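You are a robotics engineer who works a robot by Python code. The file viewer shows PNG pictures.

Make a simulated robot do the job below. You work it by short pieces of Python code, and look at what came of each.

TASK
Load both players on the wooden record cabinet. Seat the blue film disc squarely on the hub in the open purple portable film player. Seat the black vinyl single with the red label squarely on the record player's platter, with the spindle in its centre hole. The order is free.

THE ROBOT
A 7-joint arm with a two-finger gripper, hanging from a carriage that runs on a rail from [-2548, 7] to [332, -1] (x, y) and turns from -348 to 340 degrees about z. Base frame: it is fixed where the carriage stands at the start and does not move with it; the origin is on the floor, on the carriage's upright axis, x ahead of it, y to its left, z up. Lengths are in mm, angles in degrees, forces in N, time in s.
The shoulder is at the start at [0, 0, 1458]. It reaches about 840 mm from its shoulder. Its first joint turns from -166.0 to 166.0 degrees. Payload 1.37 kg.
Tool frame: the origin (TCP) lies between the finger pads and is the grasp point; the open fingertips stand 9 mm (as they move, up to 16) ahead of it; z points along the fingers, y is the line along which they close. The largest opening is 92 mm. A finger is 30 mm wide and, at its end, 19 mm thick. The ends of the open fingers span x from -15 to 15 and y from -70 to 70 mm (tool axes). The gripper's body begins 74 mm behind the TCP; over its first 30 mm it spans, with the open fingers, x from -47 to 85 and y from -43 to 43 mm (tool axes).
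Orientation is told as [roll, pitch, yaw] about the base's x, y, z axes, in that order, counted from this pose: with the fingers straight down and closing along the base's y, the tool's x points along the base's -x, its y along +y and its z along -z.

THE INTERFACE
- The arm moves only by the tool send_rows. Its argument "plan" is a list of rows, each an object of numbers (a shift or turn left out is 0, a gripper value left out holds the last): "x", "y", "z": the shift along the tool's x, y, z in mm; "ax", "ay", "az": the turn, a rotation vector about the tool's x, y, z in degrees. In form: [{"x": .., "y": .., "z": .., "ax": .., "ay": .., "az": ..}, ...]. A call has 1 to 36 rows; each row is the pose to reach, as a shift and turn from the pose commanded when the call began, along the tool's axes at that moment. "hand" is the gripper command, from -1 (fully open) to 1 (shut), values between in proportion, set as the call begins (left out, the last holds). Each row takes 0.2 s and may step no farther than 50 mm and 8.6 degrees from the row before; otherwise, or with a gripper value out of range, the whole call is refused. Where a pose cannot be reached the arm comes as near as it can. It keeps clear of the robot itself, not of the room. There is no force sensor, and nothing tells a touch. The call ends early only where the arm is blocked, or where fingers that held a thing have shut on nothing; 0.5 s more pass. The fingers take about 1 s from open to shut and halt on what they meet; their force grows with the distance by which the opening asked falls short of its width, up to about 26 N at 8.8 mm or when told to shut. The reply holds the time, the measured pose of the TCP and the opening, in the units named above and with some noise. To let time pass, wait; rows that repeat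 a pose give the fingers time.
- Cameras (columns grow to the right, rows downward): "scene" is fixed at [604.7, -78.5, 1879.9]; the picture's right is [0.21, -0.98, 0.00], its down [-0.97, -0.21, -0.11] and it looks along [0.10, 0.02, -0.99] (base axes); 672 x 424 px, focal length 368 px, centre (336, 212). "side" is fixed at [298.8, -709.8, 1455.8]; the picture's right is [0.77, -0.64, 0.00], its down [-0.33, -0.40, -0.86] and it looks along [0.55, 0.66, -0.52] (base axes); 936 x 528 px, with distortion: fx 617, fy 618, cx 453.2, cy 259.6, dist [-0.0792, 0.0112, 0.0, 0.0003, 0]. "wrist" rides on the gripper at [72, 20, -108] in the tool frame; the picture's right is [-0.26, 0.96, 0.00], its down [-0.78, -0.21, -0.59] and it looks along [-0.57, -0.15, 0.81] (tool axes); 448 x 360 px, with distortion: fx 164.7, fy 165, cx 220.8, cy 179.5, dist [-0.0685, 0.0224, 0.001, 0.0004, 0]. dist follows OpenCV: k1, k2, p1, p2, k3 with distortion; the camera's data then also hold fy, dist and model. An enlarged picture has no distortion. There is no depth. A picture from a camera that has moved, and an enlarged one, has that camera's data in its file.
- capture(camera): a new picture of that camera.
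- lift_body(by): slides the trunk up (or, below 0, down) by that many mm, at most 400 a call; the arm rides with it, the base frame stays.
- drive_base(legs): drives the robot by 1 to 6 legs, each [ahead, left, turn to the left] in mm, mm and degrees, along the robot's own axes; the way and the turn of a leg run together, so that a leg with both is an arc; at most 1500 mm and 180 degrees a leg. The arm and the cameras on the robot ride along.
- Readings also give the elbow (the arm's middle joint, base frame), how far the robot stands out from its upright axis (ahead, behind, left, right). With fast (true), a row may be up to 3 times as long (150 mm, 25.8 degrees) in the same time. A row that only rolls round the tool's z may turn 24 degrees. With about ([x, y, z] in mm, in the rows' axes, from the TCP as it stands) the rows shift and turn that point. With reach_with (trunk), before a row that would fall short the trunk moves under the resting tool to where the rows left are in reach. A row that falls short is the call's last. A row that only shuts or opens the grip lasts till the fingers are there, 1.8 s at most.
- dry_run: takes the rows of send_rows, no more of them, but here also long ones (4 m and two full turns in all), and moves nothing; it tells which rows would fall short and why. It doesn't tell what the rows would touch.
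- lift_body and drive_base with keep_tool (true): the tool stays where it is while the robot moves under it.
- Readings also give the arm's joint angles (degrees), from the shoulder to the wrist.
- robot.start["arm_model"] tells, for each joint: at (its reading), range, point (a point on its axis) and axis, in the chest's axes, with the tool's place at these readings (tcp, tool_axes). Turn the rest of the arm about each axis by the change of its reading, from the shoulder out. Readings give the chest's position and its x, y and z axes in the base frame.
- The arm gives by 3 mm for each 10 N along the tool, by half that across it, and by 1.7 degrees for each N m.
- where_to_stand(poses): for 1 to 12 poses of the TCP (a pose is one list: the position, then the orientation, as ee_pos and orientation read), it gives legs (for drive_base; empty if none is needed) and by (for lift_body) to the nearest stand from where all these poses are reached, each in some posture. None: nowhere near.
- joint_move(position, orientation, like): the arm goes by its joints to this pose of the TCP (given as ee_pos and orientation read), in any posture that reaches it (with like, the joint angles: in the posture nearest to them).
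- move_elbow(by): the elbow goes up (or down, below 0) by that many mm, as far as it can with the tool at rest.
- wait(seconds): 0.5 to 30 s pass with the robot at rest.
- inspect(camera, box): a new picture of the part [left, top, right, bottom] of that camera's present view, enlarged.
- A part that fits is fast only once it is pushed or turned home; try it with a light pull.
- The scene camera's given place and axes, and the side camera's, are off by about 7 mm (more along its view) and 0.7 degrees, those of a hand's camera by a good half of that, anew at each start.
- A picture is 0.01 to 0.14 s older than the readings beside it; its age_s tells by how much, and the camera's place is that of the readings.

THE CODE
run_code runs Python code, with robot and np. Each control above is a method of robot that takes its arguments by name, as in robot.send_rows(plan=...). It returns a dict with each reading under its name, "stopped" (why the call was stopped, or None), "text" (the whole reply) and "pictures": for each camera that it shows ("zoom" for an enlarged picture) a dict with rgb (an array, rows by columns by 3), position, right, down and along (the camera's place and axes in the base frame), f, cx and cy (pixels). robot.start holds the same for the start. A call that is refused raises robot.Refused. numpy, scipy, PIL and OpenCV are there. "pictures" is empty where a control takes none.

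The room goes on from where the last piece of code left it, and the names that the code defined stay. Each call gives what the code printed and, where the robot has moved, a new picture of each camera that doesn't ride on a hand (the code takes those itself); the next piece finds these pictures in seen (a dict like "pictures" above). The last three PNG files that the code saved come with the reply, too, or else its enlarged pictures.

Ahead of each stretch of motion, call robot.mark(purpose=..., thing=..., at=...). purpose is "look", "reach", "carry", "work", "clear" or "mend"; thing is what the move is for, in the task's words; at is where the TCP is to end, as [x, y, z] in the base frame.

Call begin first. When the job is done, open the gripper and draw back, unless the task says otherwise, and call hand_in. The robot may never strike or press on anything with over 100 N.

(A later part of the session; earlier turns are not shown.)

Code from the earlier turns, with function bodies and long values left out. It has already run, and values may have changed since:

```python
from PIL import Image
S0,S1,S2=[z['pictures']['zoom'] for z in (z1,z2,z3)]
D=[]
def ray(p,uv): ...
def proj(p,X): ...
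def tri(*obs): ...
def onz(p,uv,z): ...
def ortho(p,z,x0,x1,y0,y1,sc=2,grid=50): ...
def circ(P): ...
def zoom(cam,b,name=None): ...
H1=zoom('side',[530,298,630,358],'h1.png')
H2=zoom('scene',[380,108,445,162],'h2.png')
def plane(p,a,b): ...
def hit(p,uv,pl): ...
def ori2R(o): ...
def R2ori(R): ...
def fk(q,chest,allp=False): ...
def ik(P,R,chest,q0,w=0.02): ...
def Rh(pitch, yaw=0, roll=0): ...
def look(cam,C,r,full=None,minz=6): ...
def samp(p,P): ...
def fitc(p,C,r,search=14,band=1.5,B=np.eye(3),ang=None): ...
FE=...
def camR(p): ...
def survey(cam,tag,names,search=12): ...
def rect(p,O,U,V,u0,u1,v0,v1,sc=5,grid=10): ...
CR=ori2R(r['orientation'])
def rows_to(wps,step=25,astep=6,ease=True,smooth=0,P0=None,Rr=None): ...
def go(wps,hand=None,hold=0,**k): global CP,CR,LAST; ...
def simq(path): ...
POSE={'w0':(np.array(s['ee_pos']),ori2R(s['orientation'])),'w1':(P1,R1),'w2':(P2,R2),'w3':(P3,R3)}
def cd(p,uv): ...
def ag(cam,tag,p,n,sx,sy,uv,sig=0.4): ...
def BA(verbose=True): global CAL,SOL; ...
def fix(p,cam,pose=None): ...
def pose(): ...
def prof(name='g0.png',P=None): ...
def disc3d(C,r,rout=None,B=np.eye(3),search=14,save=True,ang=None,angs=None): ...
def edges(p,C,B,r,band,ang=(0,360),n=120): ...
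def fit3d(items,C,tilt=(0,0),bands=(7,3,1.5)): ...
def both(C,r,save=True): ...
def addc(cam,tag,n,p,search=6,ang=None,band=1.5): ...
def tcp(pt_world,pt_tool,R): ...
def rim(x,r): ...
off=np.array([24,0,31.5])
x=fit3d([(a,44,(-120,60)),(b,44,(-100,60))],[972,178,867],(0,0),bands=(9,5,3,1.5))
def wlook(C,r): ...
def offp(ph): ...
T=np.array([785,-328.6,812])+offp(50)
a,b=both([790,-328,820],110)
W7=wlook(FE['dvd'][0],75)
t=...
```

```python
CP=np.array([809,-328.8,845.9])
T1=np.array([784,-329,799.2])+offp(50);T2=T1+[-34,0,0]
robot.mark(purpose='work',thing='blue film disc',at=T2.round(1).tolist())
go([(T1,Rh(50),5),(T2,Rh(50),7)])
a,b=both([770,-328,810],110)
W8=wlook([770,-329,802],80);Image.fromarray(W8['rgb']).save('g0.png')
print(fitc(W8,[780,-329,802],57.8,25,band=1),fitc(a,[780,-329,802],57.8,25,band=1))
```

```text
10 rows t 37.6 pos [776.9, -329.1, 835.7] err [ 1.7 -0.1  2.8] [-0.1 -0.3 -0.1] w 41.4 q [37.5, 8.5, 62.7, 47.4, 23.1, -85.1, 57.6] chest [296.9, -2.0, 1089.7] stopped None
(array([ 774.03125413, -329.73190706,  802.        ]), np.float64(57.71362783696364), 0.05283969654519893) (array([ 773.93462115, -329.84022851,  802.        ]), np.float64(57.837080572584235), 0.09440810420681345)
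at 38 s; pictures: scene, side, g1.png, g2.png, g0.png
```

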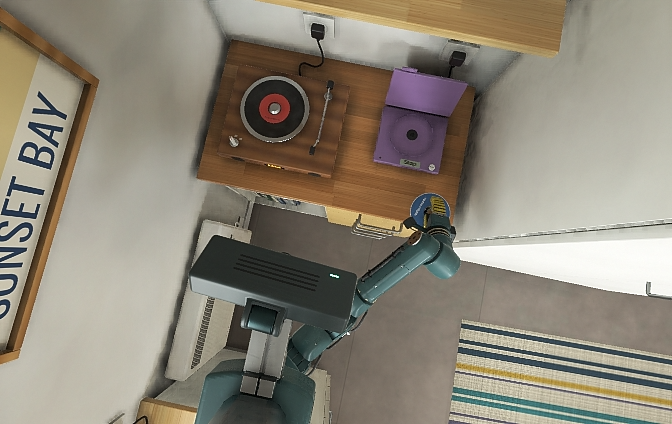

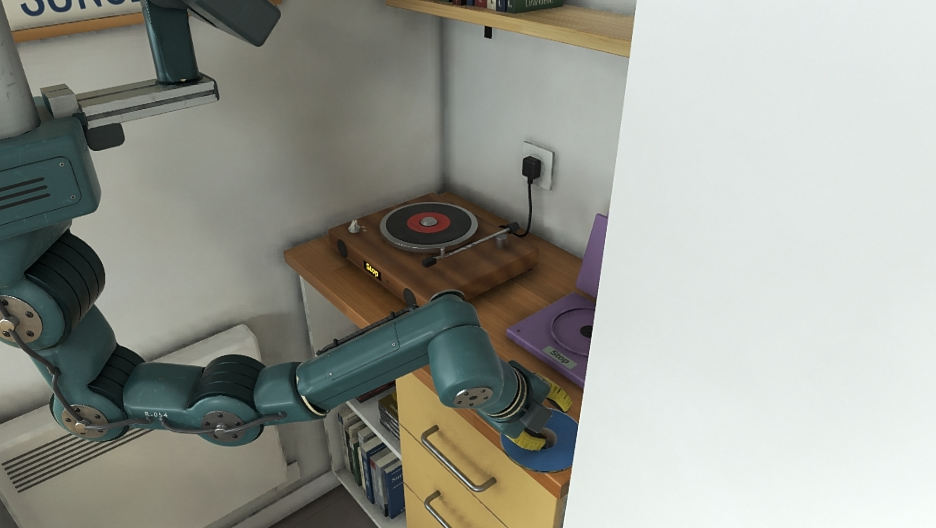

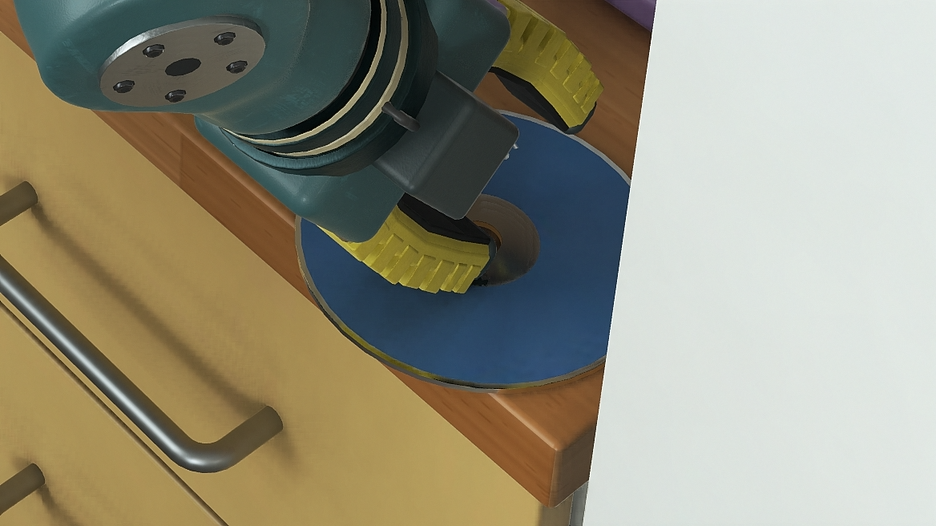

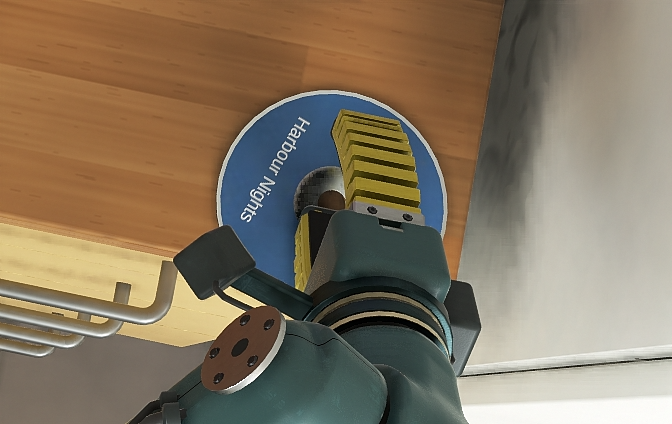

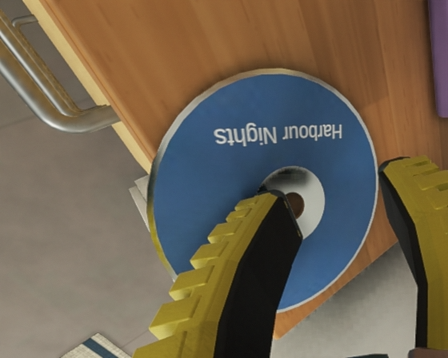

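```python
T3=T2+[-5,0,0]
robot.mark(purpose='reach',thing='blue film disc',at=[713,-329.7,802])
go([(T3,Rh(50),5),(T3+[-2,0,15],Rh(50),8),((698,-329.7,850),Rh(32),22),((683,-329.7,803),Rh(0),14)],astep=7,smooth=.6)
a,b=both([740,-328,805],110)
Cd,_,_=fitc(b,[770,-329,802],57.8,12,band=1);print(Cd,fitc(a,[770,-329,802],57.8,12,band=1))
W9=fix(zoom('wrist',[160,60,300,210],'g0.png'),'wrist')
```

```text
14 rows t 40.9 pos [684.1, -330.3, 803.9] err [ 1.1 -0.6  0.9] [-0.  -0.1 -0.3] w 41.7 q [62.4, -19.8, 52.9, 69.3, 83.5, -62.8, 14.1] chest [296.5, -1.0, 1093.3] stopped None
[ 769.46660052 -329.81228005  802.        ] (array([ 769.35735349, -329.7720724 ,  802.        ]), np.float64(57.79932655906513), 0.05849591416290423)
at 41 s; pictures: scene, side, g1.png, g2.png, g0.png
```

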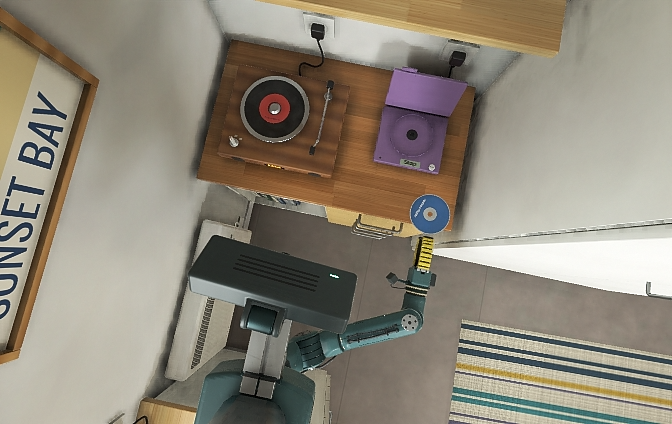

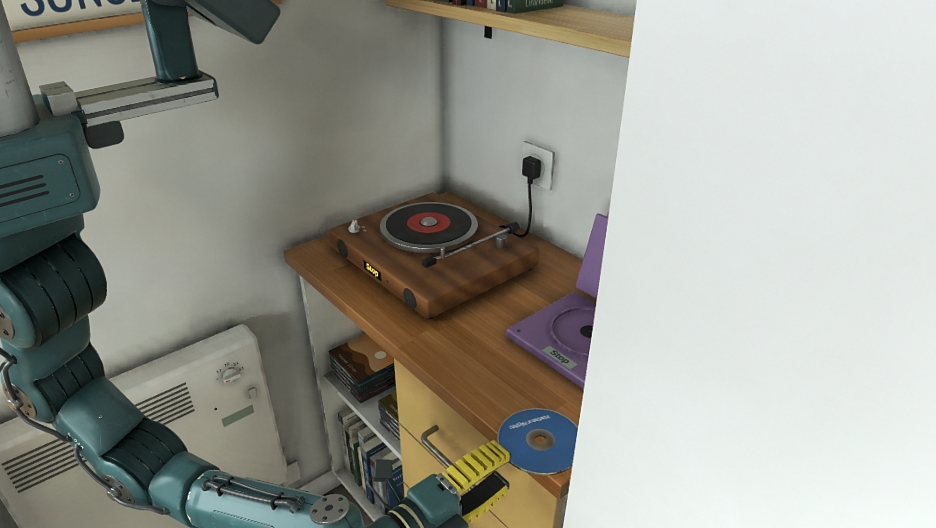

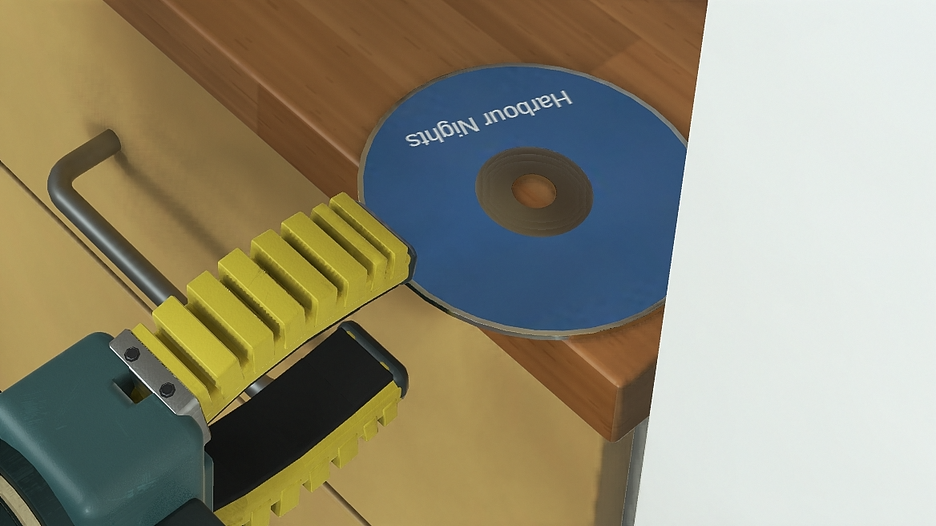

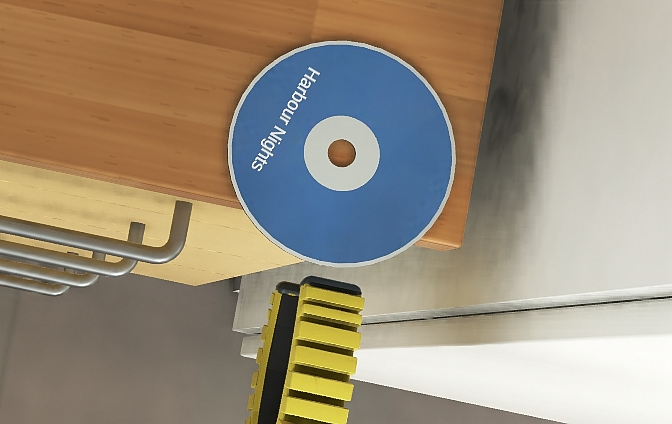

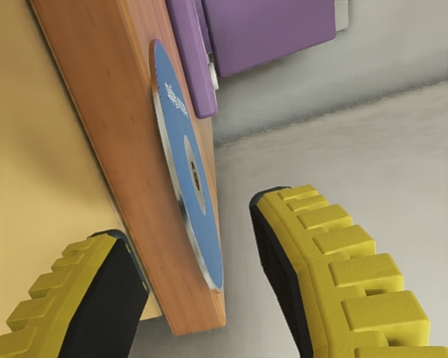

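```python
CP=CP+[0.8,-0.4,0.6]
robot.mark(purpose='reach',thing='blue film disc',at=[715,-329.8,801.6])
go([((715,-329.8,801.6),Rh(0))],hand=0.55,step=13)
go([(CP,CR)],hand=1,ease=False)
a,b=both([750,-328,805],100)
x=fit3d([(a,57.8),(b,57.8),(a,19.9),(b,19.9)],[770,-330,802],(0,0),bands=(1.2,1));rim(x,60)
h2=fix(H2,'scene');h1=fix(H1,'side')
print('hub top',tri((h2,(334.5,207)),(h1,(553,277))))
for z in (820,822): print('tt',fitc(h2,[991,-231,z],16.8,5),fitc(h1,[991,-231,z],16.8,5,ang=(40,130)))
for z in (824,826): print('well',fitc(h2,[991,-231,z],62,3,band=1.2,ang=(100,260)),fitc(h2,[991,-231,z],66.3,3,band=1.2),fitc(h1,[991,-231,z],62,3,band=1.2,ang=(50,210)),fitc(h1,[991,-231,z],66.3,3,band=1.2,ang=(50,210)))
Image.fromarray(np.hstack([ortho(p,825,910,1070,-310,-150,sc=4.5,grid=10) for p in (h2,h1)])).save('o.png')
```

```text
4 rows t 42.2 pos [714.4, -328.0, 800.3] err [-0.6  1.8 -1.3] [ 0.1 -0.1 -0.3] w 21.9 q [57.9, -15.9, 51.4, 66.3, 82.6, -58.4, 13.9] chest [296.3, -0.8, 1093.3] stopped None
1 rows t 42.9 pos [714.4, -328.2, 800.4] err [-0.6  1.6 -1.2] [0.1 0.1 0.2] w 0.0 q [58.1, -15.5, 51.2, 66.0, 82.8, -59.1, 13.8] chest [296.4, -1.0, 1093.3] stopped None
centre [ 770.5 -329.7  802. ] roll,pitch [0. 0.] res 0.09
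near rim top [ 710.5 -329.7  802. ] tool [-1.4  1.6 -3.9] far [ 830.5 -329.7  801.9]
hub top (array([ 990.4, -231.7,  823.5]), [0.5, 0.5])
tt (array([ 990.40446168, -231.79778064,  820.        ]), np.float64(16.906877823259425), 0.06256936298736449) (array([ 990.25775081, -232.36444957,  820.        ]), np.float64(17.085317113207946), 0.06244994637439838)
tt (array([ 989.6727322 , -231.50625113,  822.        ]), np.float64(16.877240557249618), 0.06274849106826252) (array([ 988.06831221, -233.88075794,  822.        ]), np.float64(17.03521185102082), 0.06440230555532622)
well (array([ 990.22172695, -231.7790225 ,  824.        ]), np.float64(62.54549397171667), 0.055381873894841505) (array([ 990.28309151, -231.78747001,  824.        ]), np.float64(66.69114907479708), 0.09785843436052488) (array([ 989.66718096, -232.8754382 ,  824.        ]), np.float64(62.92258979148916), 0.055584839496461314) (array([ 992.65633909, -233.28772958,  824.        ]), np.float64(65.7515005407343), 0.2861761802409717)
well (array([ 989.49230916, -231.4894117 ,  826.        ]), np.float64(62.43254766292222), 0.05546645851082488) (array([ 989.54977999, -231.49342488,  826.        ]), np.float64(66.56527112350146), 0.1055435704119887) (array([ 987.48533224, -234.4039138 ,  826.        ]), np.float64(62.73563370203922), 0.049272455940084114) (array([ 990.51122547, -234.2924466 ,  826.        ]), np.float64(65.61372269626045), 0.2436645211016497)
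at 43 s; pictures: scene, side, g1.png, g2.png, o.png
```

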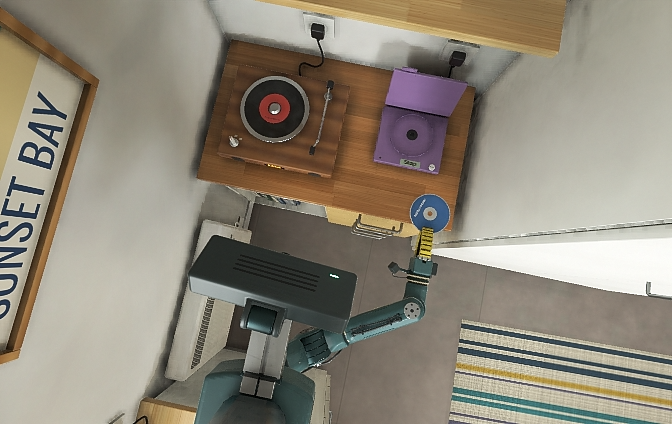

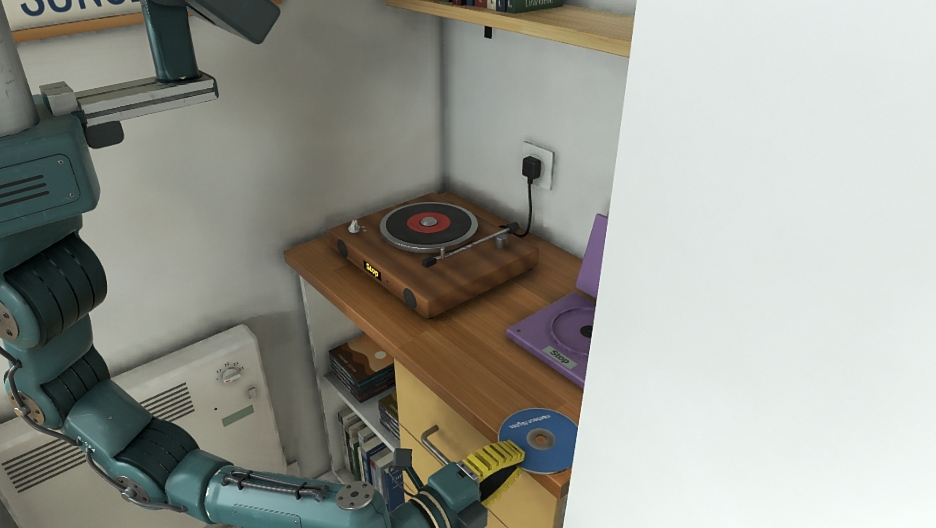

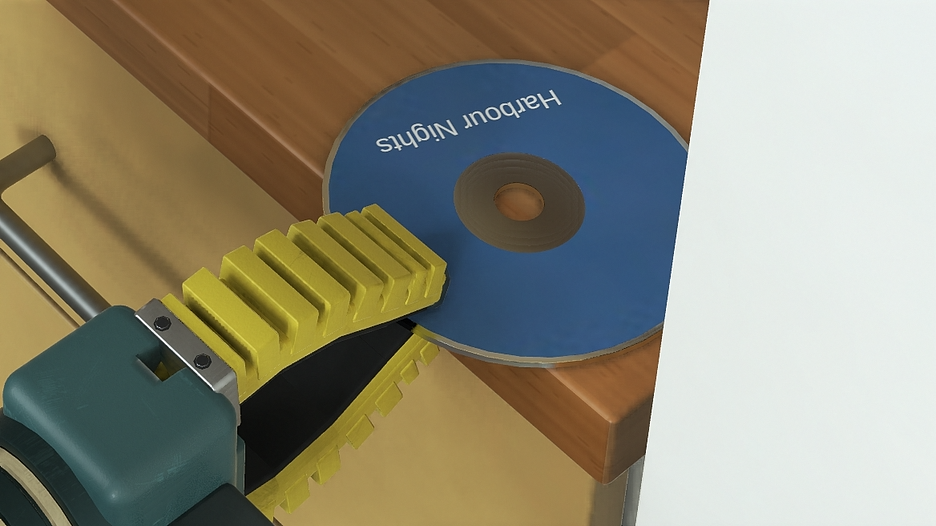

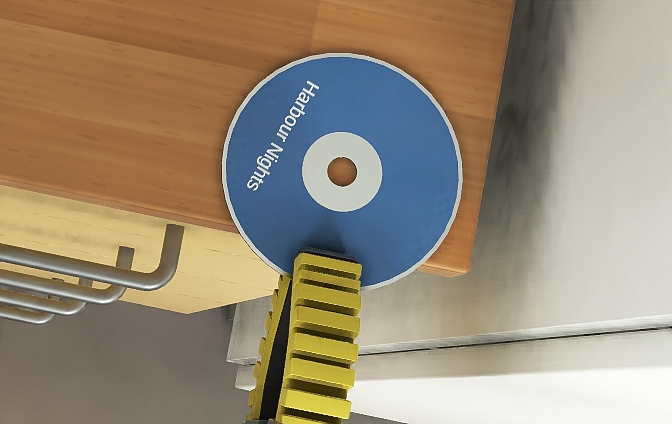

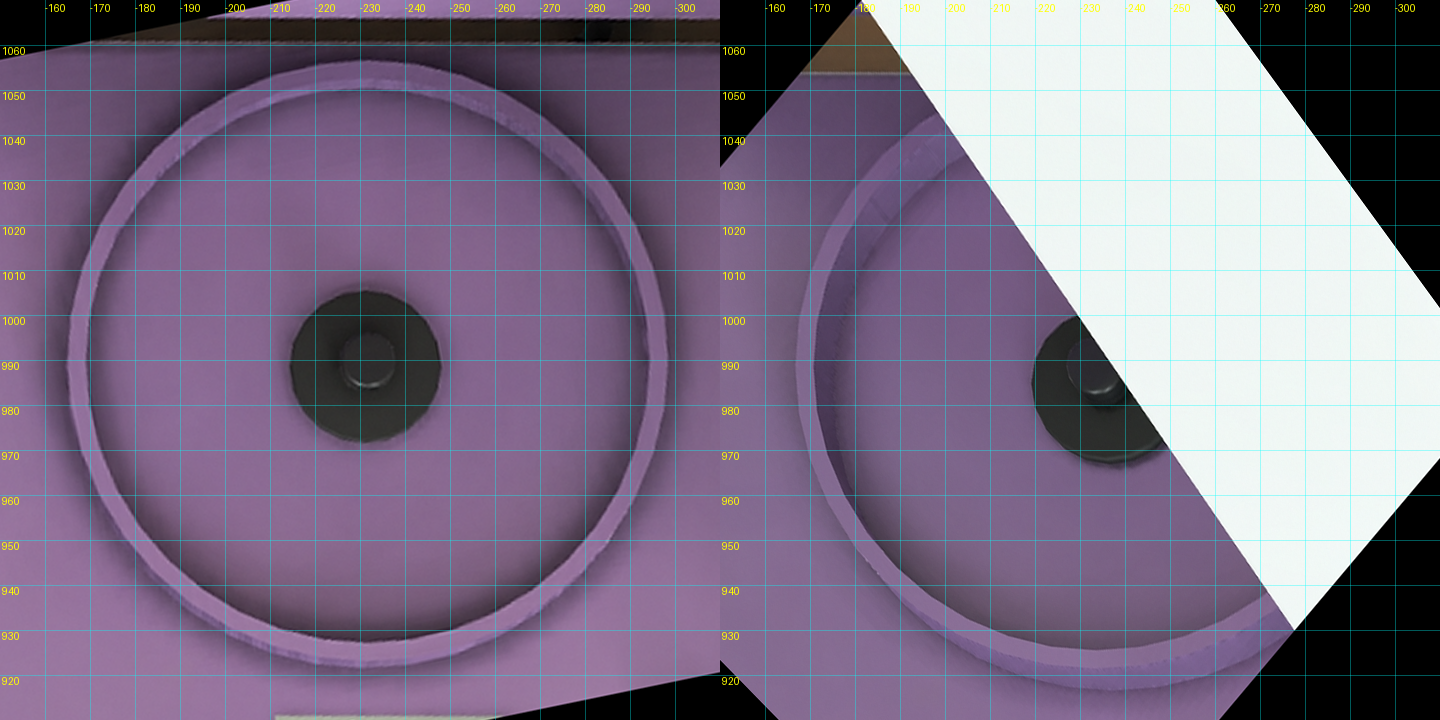

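```python
CP=CP+[-0.5,1.0,-0.8]
robot.mark(purpose='carry',thing='blue film disc',at=[943,-230.5,867])
go([((720,-326,870),Rh(0),14),((830,-262,905),Rh(6)),((930,-231,898),Rh(15),20)],step=24,smooth=1.8)
Pq,Rq=pose();C=Pq+Rq@[-1.4,-1,56];a,b=both(C+[-10,0,-15],100)
x=fit3d([(a,57.8,(40,160)),(b,57.8),(b,19.9),(a,19.9)],C,(0,18),bands=(5,3,1.2,1));rim(x,60);print(Rq.T@(x[:3]-Pq))
W10=fix(zoom('wrist',[110,70,300,230],'g0.png'),'wrist')
```

```text
20 rows t 47.4 pos [930.4, -230.7, 898.6] err [0.4 0.3 0.6] [-0.2 -0.1  0. ] w 0.0 q [22.7, 7.7, 60.3, 43.7, 33.2, -42.7, 58.1] chest [296.3, -1.1, 1093.2] stopped None
centre [ 983.4 -232.1  884.6] roll,pitch [ 0.1 16.7] res 0.1
near rim top [ 925.9 -232.1  901.8] tool [-1.4  2.  -5.2] far [1040.9 -232.1  867.4]
[-1.3588513   0.13028658 54.81739703]
at 47 s; pictures: scene, side, g1.png, g2.png, g0.png
```

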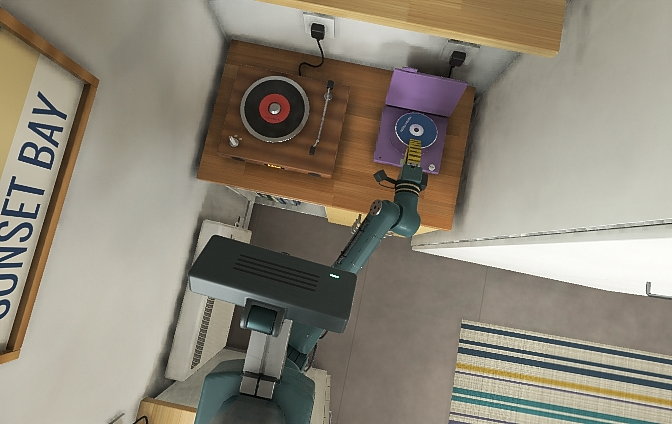

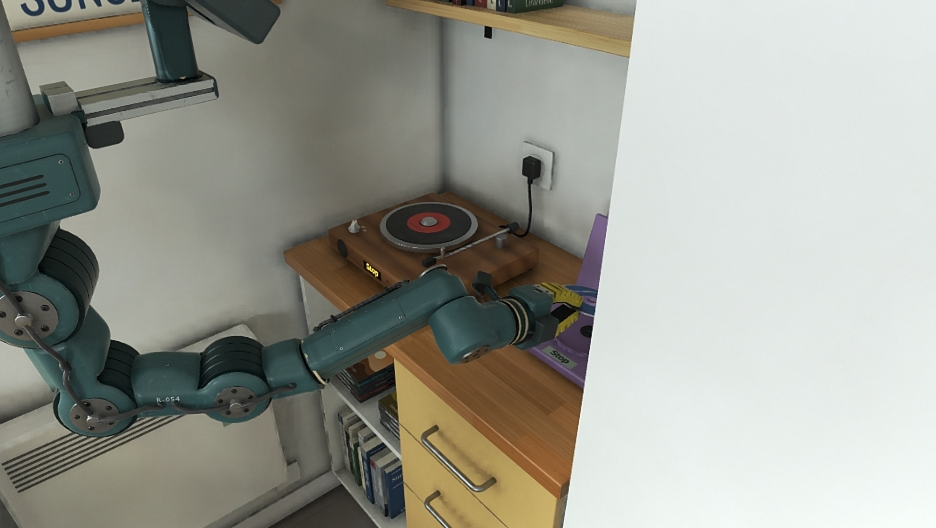

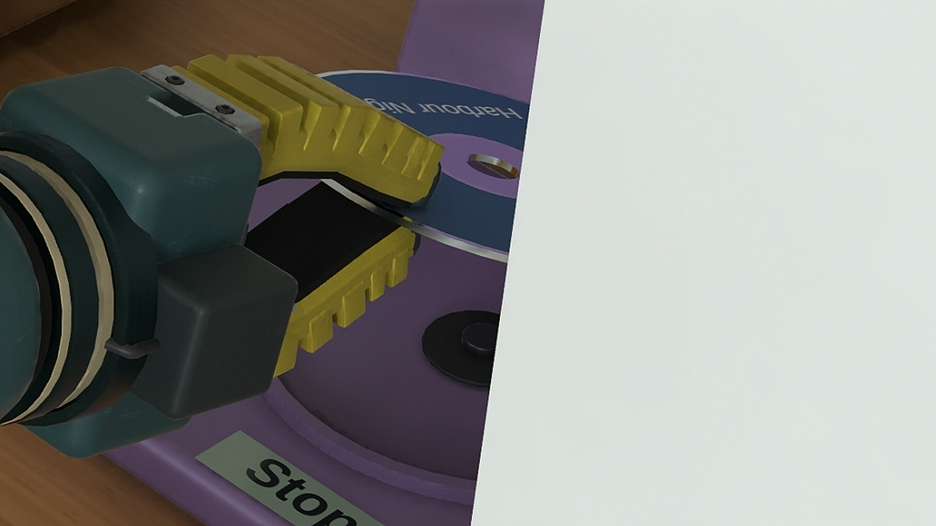

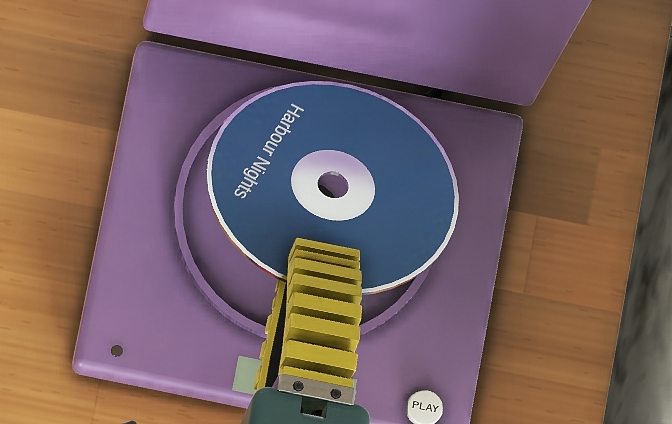

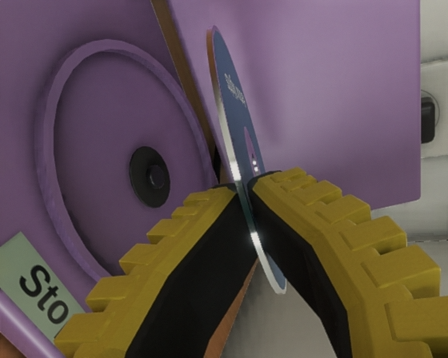

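```python
wz=wlook([990.4,-231.8,820],30);c1=fitc(wz,[990.4,-231.8,819.7],17,5);print('tt by wrist',c1,tri((wz,proj(wz,c1[0])[0]),(h2,proj(h2,[990.4,-231.8,820])[0])))
CP=CP+[0.2,0.3,0.3]
robot.mark(purpose='carry',thing='blue film disc',at=[943.4,-230.4,866.5])
go([((942,-230.4,879),Rh(22),10),((943.4,-230.4,866.5),Rh(23),5)],smooth=.6)
Pq,Rq=pose();C=Pq+Rq@[-1.4,0,55];a,b=both(C+[-10,0,-15],100,False)
x=fit3d([(a,57.8,(40,160)),(b,57.8),(b,19.9),(a,19.9)],C,(0,24.5),bands=(3,1.2,1));rim(x,60)
assert abs(x[1]+231.8)<2 and x[0]<996.5
go([(CP,CR)],hand=0.1,ease=False)
a,b=both([980,-232,830],100);W11=fix(zoom('wrist',[110,70,300,230],'g0.png'),'wrist')
x=fit3d([(a,57.8,(40,160)),(b,57.8),(b,19.9),(W11,57.8),(W11,19.9)],[991,-231.8,836],(0,15.3),bands=(3,1.2,1));rim(x,60)
```

```text
tt by wrist (array([ 990.8387809 , -231.81371154,  819.7       ]), np.float64(17.158297916829444), 0.18710336920666748) (array([ 990.4, -231.7,  820. ]), [0.1, 0.1])
6 rows t 48.8 pos [941.9, -231.6, 866.9] err [-1.5 -1.2  0.4] [-0.3  0.1  0.2] w 0.0 q [21.4, 14.7, 56.5, 36.8, 27.9, -46.1, 60.8] chest [296.5, -0.9, 1093.3] stopped None
centre [ 993.5 -232.7  844.6] roll,pitch [-0.3 24.7] res 0.1
near rim top [ 939.  -232.7  869.6] tool [-1.1  1.4 -3.8] far [1048.  -232.7  819.5]
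1 rows t 49.6 pos [941.9, -231.6, 866.8] err [-1.5 -1.2  0.3] [-0.3  0.1  0.2] w 42.0 q [21.4, 14.8, 56.5, 36.8, 27.8, -46.1, 60.8] chest [296.4, -0.9, 1093.3] stopped None
centre [ 993.3 -233.4  832.8] roll,pitch [-0.7 14.2] res 0.15
near rim top [ 935.2 -233.4  847.5] tool [ -1.7 -20.4   1.4] far [1051.5 -233.4  818.1]
at 50 s; pictures: scene, side, g1.png, g2.png, g0.png
```

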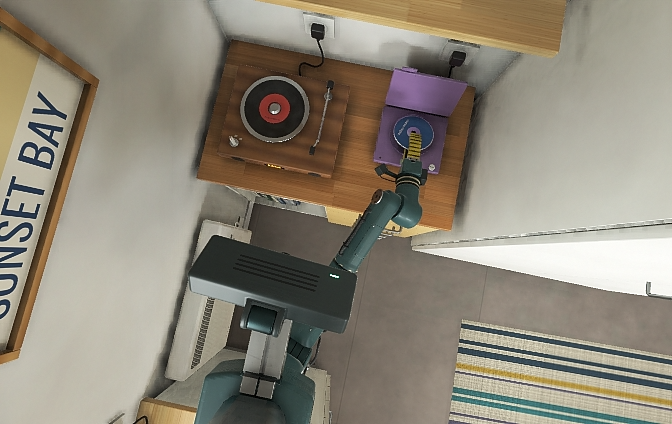

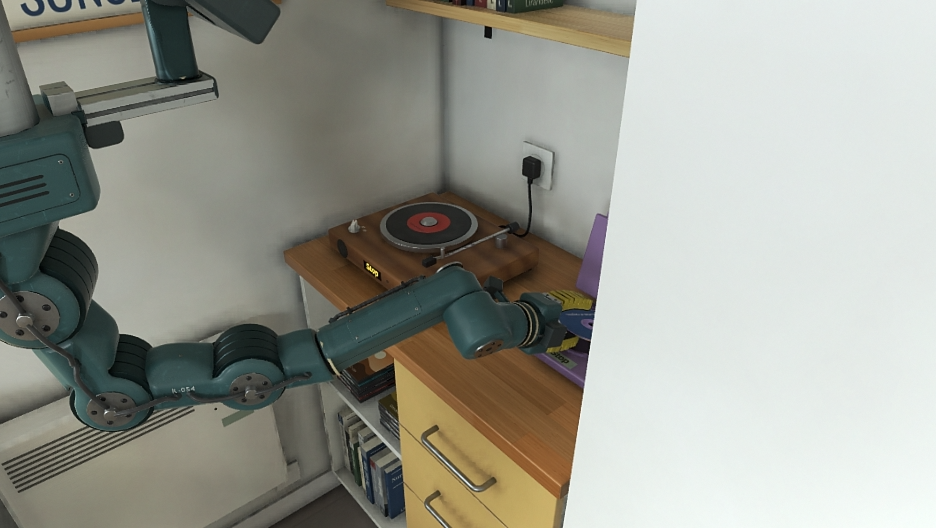

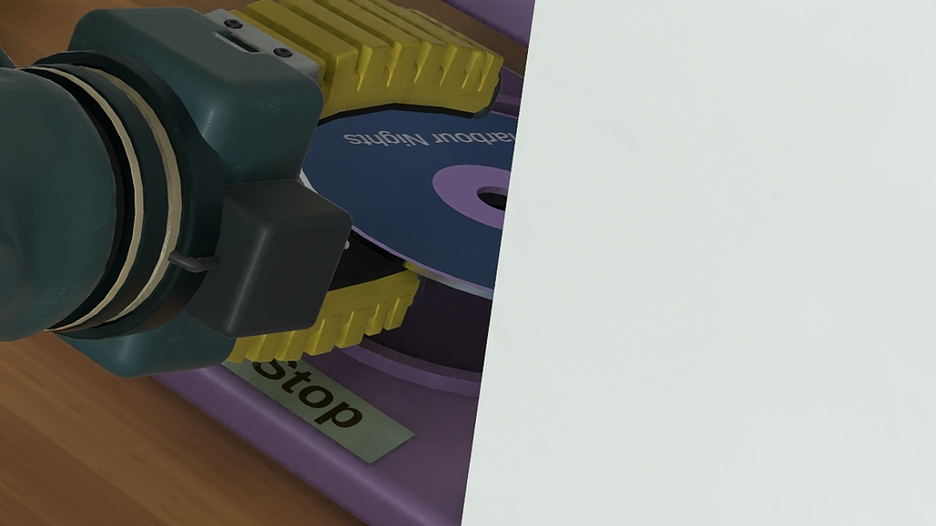

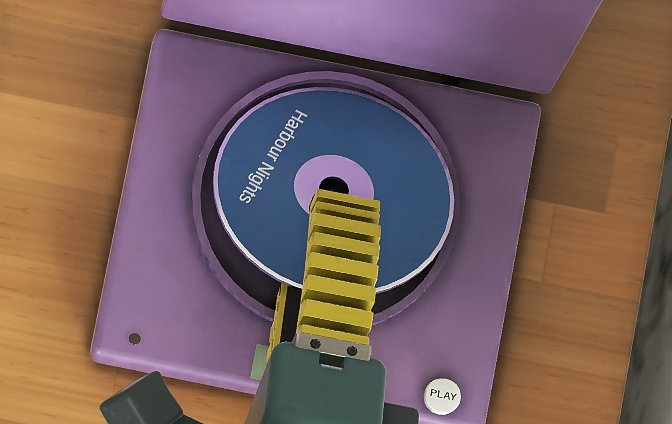

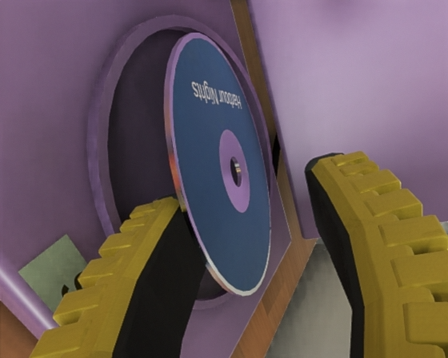

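```python
x=fit3d([(a,57.8,(100,230)),(a,19.9,(50,200)),(b,57.8),(b,19.9)],x[:3],x[3:],bands=(1.2,1));rim(x,60)
CP=CP+[-1.2,-1.1,0.3]
pt=(0,-21.5,0);N0=CP+CR@np.array(pt);print(N0)
N1=N0+[-2.5,1.5,-0.5]
wps=[(tcp(N0+(N1-N0)*u,pt,Rh(23+17*u)),Rh(23+17*u)) for u in np.linspace(0,1,5)[1:]]
print([ (w[0]+w[1]@[0,-41,9.6]).round(1) for w in wps])
robot.mark(purpose='carry',thing='blue film disc',at=wps[-1][0].round(1).tolist())
go(wps,astep=4.5)
a,b=both([980,-232,830],100);W11=fix(zoom('wrist',[110,60,300,230],'g0.png'),'wrist')
x=fit3d([(a,57.8,(100,230)),(a,19.9,(50,200)),(b,57.8),(b,19.9)],x[:3]+[-1,1,0],x[3:],bands=(2,1.2,1));rim(x,60)
xw=fit3d([(W11,57.8),(W11,19.9)],x[:3],x[3:],bands=(3,1.2,1));rim(xw,60)
```

```text
centre [ 993.  -233.2  833.6] roll,pitch [-0.6 14.1] res 0.11
near rim top [ 934.8 -233.2  848.2] tool [ -1.4 -19.9   0.8] far [1051.2 -233.2  819. ]
[ 933.79928074 -231.5         847.00914565]
[array([ 932.8, -231.1,  825.2]), array([ 930.5, -230.7,  825.1]), array([ 928.3, -230.4,  825.2]), array([ 926.1, -230. ,  825.4])]
5 rows t 51.1 pos [946.2, -229.6, 862.1] err [ 1.1  0.4 -0.9] [-0.2 -0.2  0. ] w 42.0 q [19.3, 28.4, 54.3, 24.5, 16.9, -59.7, 68.6] chest [296.3, -0.9, 1093.2] stopped None
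centre [ 993.2 -232.3  832. ] roll,pitch [-0.7 12.3] res 0.12
near rim top [ 934.6 -232.3  844.8] tool [ -2.7 -20.7   2.2] far [1051.9 -232.3  819.2]
centre [ 993.8 -232.   830.7] roll,pitch [-0.3 12.5] res 0.09
near rim top [ 935.2 -232.   843.6] tool [ -2.3 -21.2   3.4] far [1052.4 -232.   817.7]
at 51 s; pictures: scene, side, g1.png, g2.png, g0.png
```

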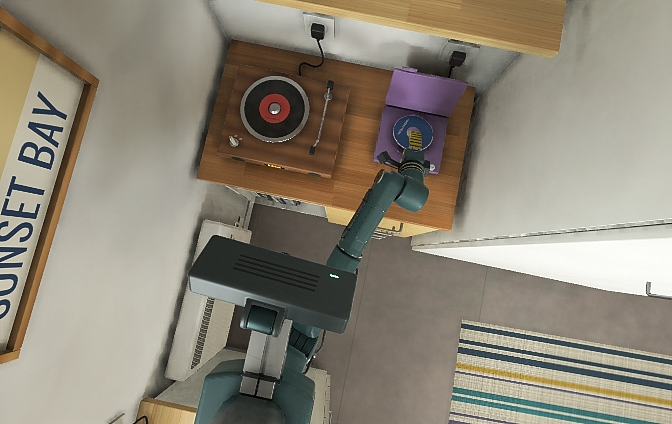

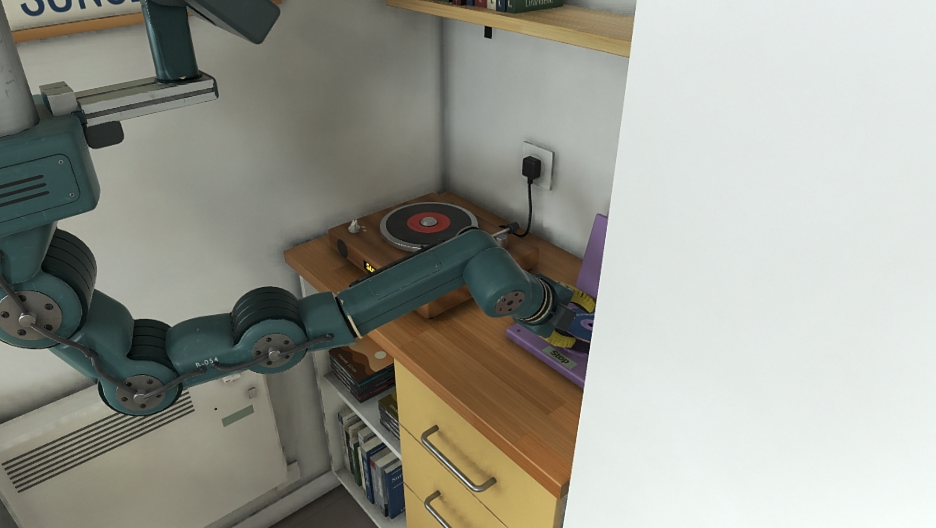

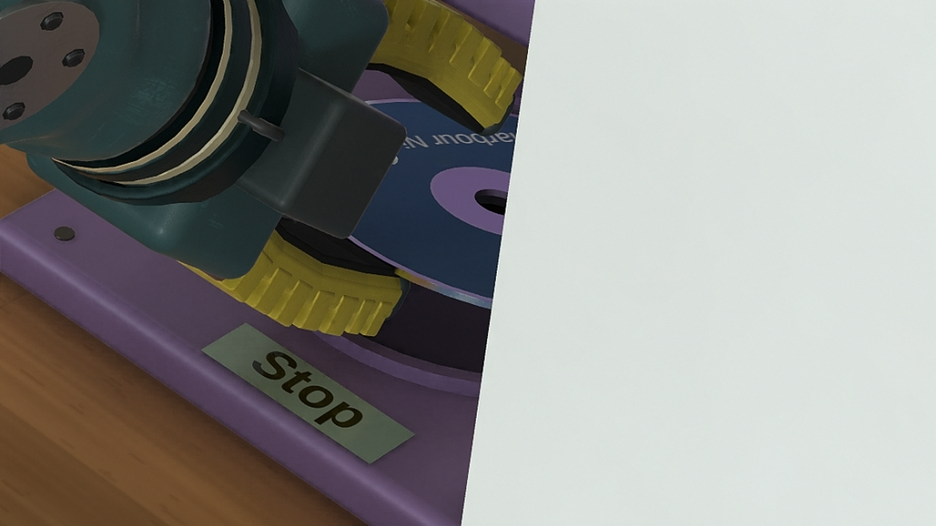

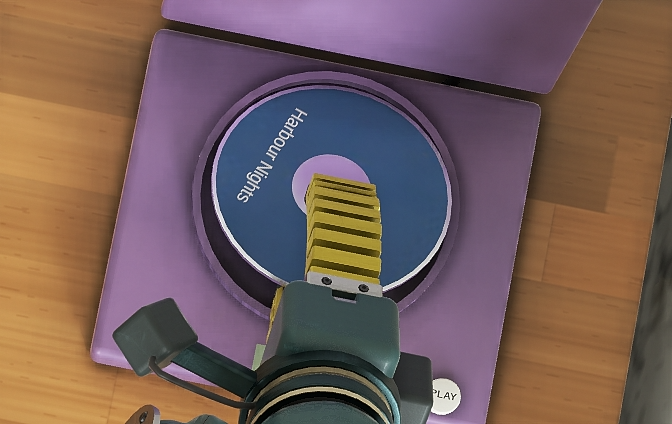

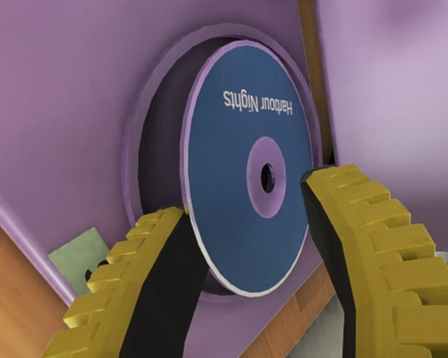

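```python
CP=CP+[0.6,0.2,-0.5]
robot.mark(purpose='clear',thing='blue film disc',at=(CP+[-16,0,0.6]).round(1).tolist())
go([(CP+[-16,0.3,0.6],Rh(40))],step=4)
a,b=both([985,-232,825],90);W12=wlook([990,-232,823],72);Image.fromarray(W12['rgb']).resize((896,720),Image.LANCZOS).save('g0.png')
x=fit3d([(a,57.8,(70,200)),(a,19.9,(50,200)),(b,57.8),(b,19.9)],[992,-232,824],(0,0),bands=(4,2,1.2,1));rim(x,60)
xw=fit3d([(W12,57.8),(W12,19.9)],x[:3],x[3:],bands=(3,1.2,1));rim(xw,60)
```

```text
6 rows t 52.7 pos [930.7, -229.4, 862.9] err [ 1.   0.1 -0.2] [-0.2 -0.3 -0.1] w 42.0 q [19.8, 22.9, 58.8, 27.4, 17.0, -61.6, 68.6] chest [296.5, -1.0, 1093.3] stopped None
centre [ 993.7 -232.1  825.5] roll,pitch [0.9 5. ] res 0.1
near rim top [ 933.9 -232.1  830.7] tool [ -2.5 -22.7  23.1] far [1053.5 -232.1  820.3]
centre [ 990.1 -229.7  828.9] roll,pitch [1.7 6.8] res 0.34
near rim top [ 930.5 -229.7  836. ] tool [ -0.2 -20.8  17. ] far [1049.7 -229.7  821.8]
at 53 s; pictures: scene, side, g1.png, g2.png, g0.png
```

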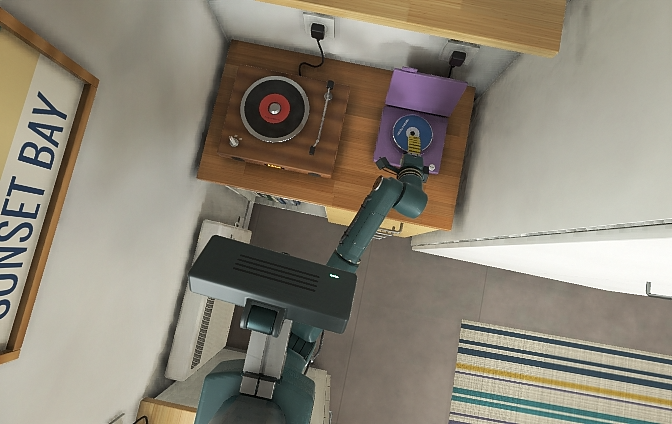

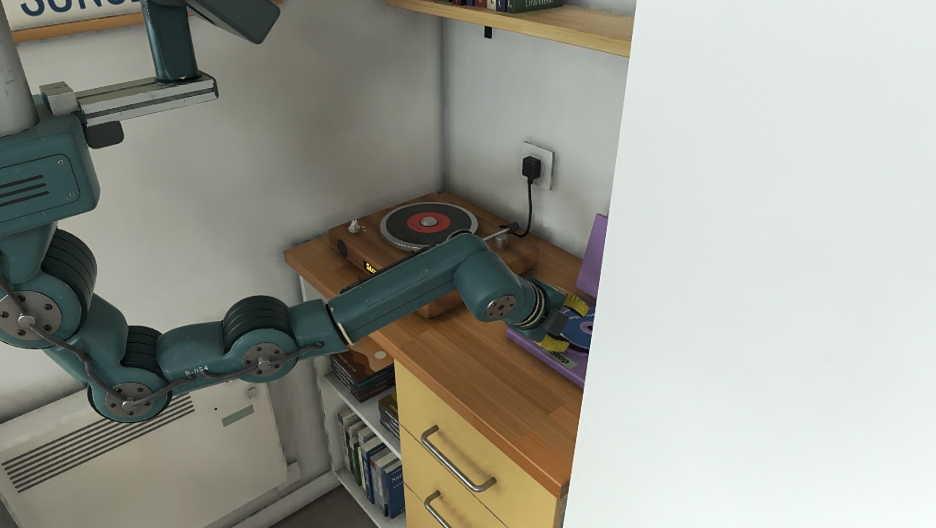

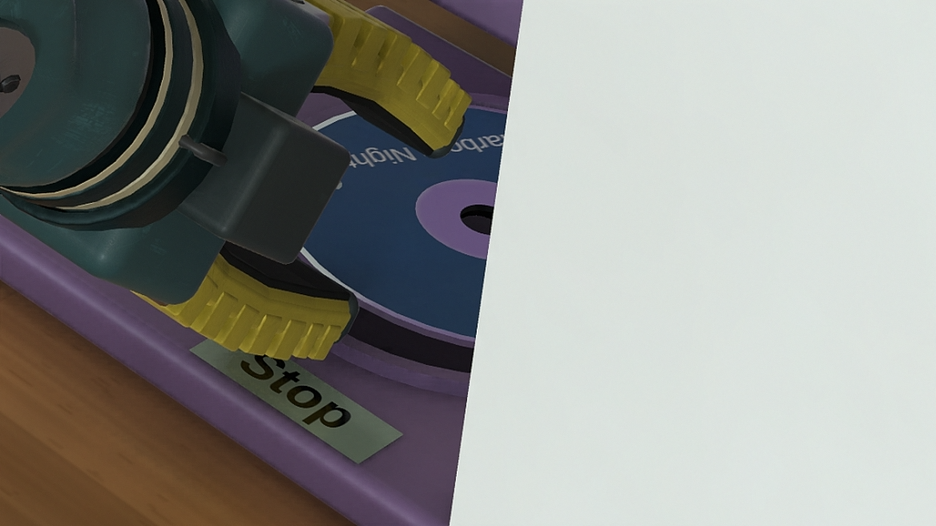

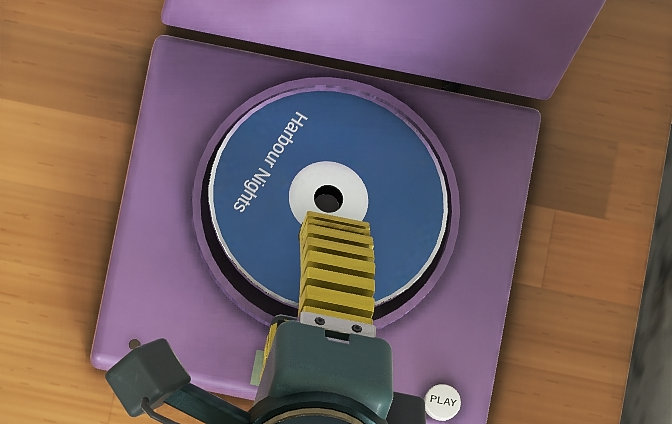

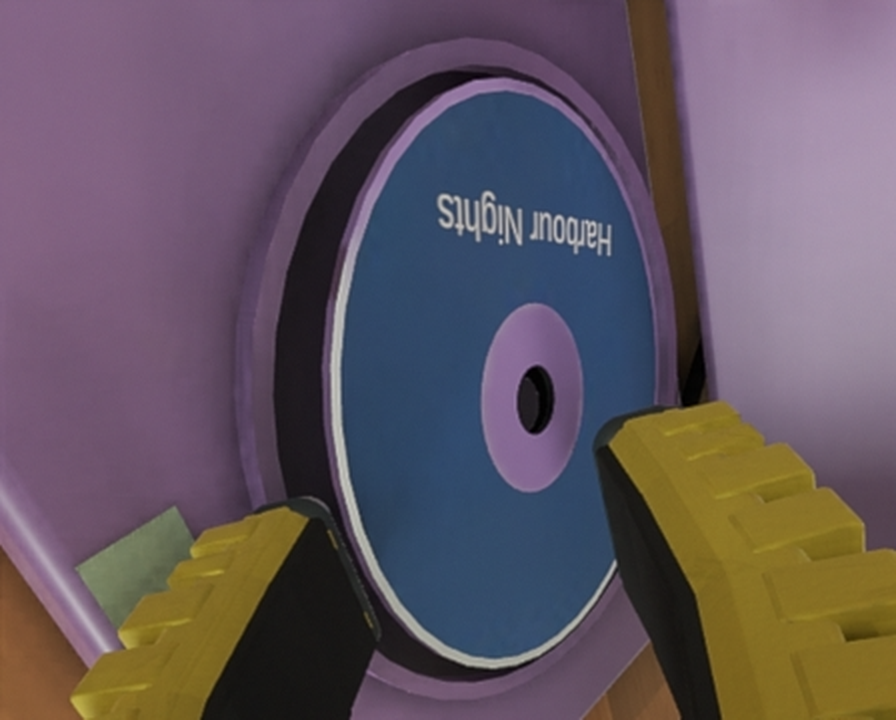

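```python
CP=CP+[0.6,0.1,-0.1];o=offp(40);Y=-231.8
robot.mark(purpose='work',thing='blue film disc',at=(np.array([977,Y,822.3])+o).round(1).tolist())
go([(np.array([913,Y+1,841])+o,Rh(40),10),(np.array([981,Y,839])+o,Rh(40),22),(np.array([982,Y-.2,826])+o,Rh(40),7),(np.array([977,Y+.1,822.3])+o,Rh(40),1.8)],smooth=.5)
a,b=both([985,-232,825],90);W13=wlook([990,-232,823],72);Image.fromarray(W13['rgb']).resize((896,720),Image.LANCZOS).save('g0.png')
x=fit3d([(a,57.8,(70,200)),(b,57.8),(W13,57.8)],[991,-232,823.5],(0,0),bands=(4,2,1.2,1));rim(x,60)
xw=fit3d([(W13,57.8),(W13,19.9)],x[:3],x[3:],bands=(1.2,1));rim(xw,60)
```

```text
13 rows t 55.4 pos [996.5, -231.0, 861.8] err [0.5 0.7 1.9] [-0.2 -0.2  0. ] w 41.6 q [17.8, 49.8, 33.7, 16.2, 17.2, -52.1, 67.5] chest [296.8, -1.0, 1093.3] stopped None
centre [ 992.  -229.8  827.2] roll,pitch [-2.8 -7.2] res 0.38
near rim top [ 932.5 -229.8  819.6] tool [  1.3 -73.4 -22.2] far [1051.6 -229.8  834.7]
centre [ 990.1 -229.4  830.5] roll,pitch [ 0.5 -7.6] res 0.16
near rim top [ 930.7 -229.4  822.6] tool [  1.7 -72.3 -25.5] far [1049.6 -229.4  838.4]
at 55 s; pictures: scene, side, g1.png, g2.png, g0.png
```

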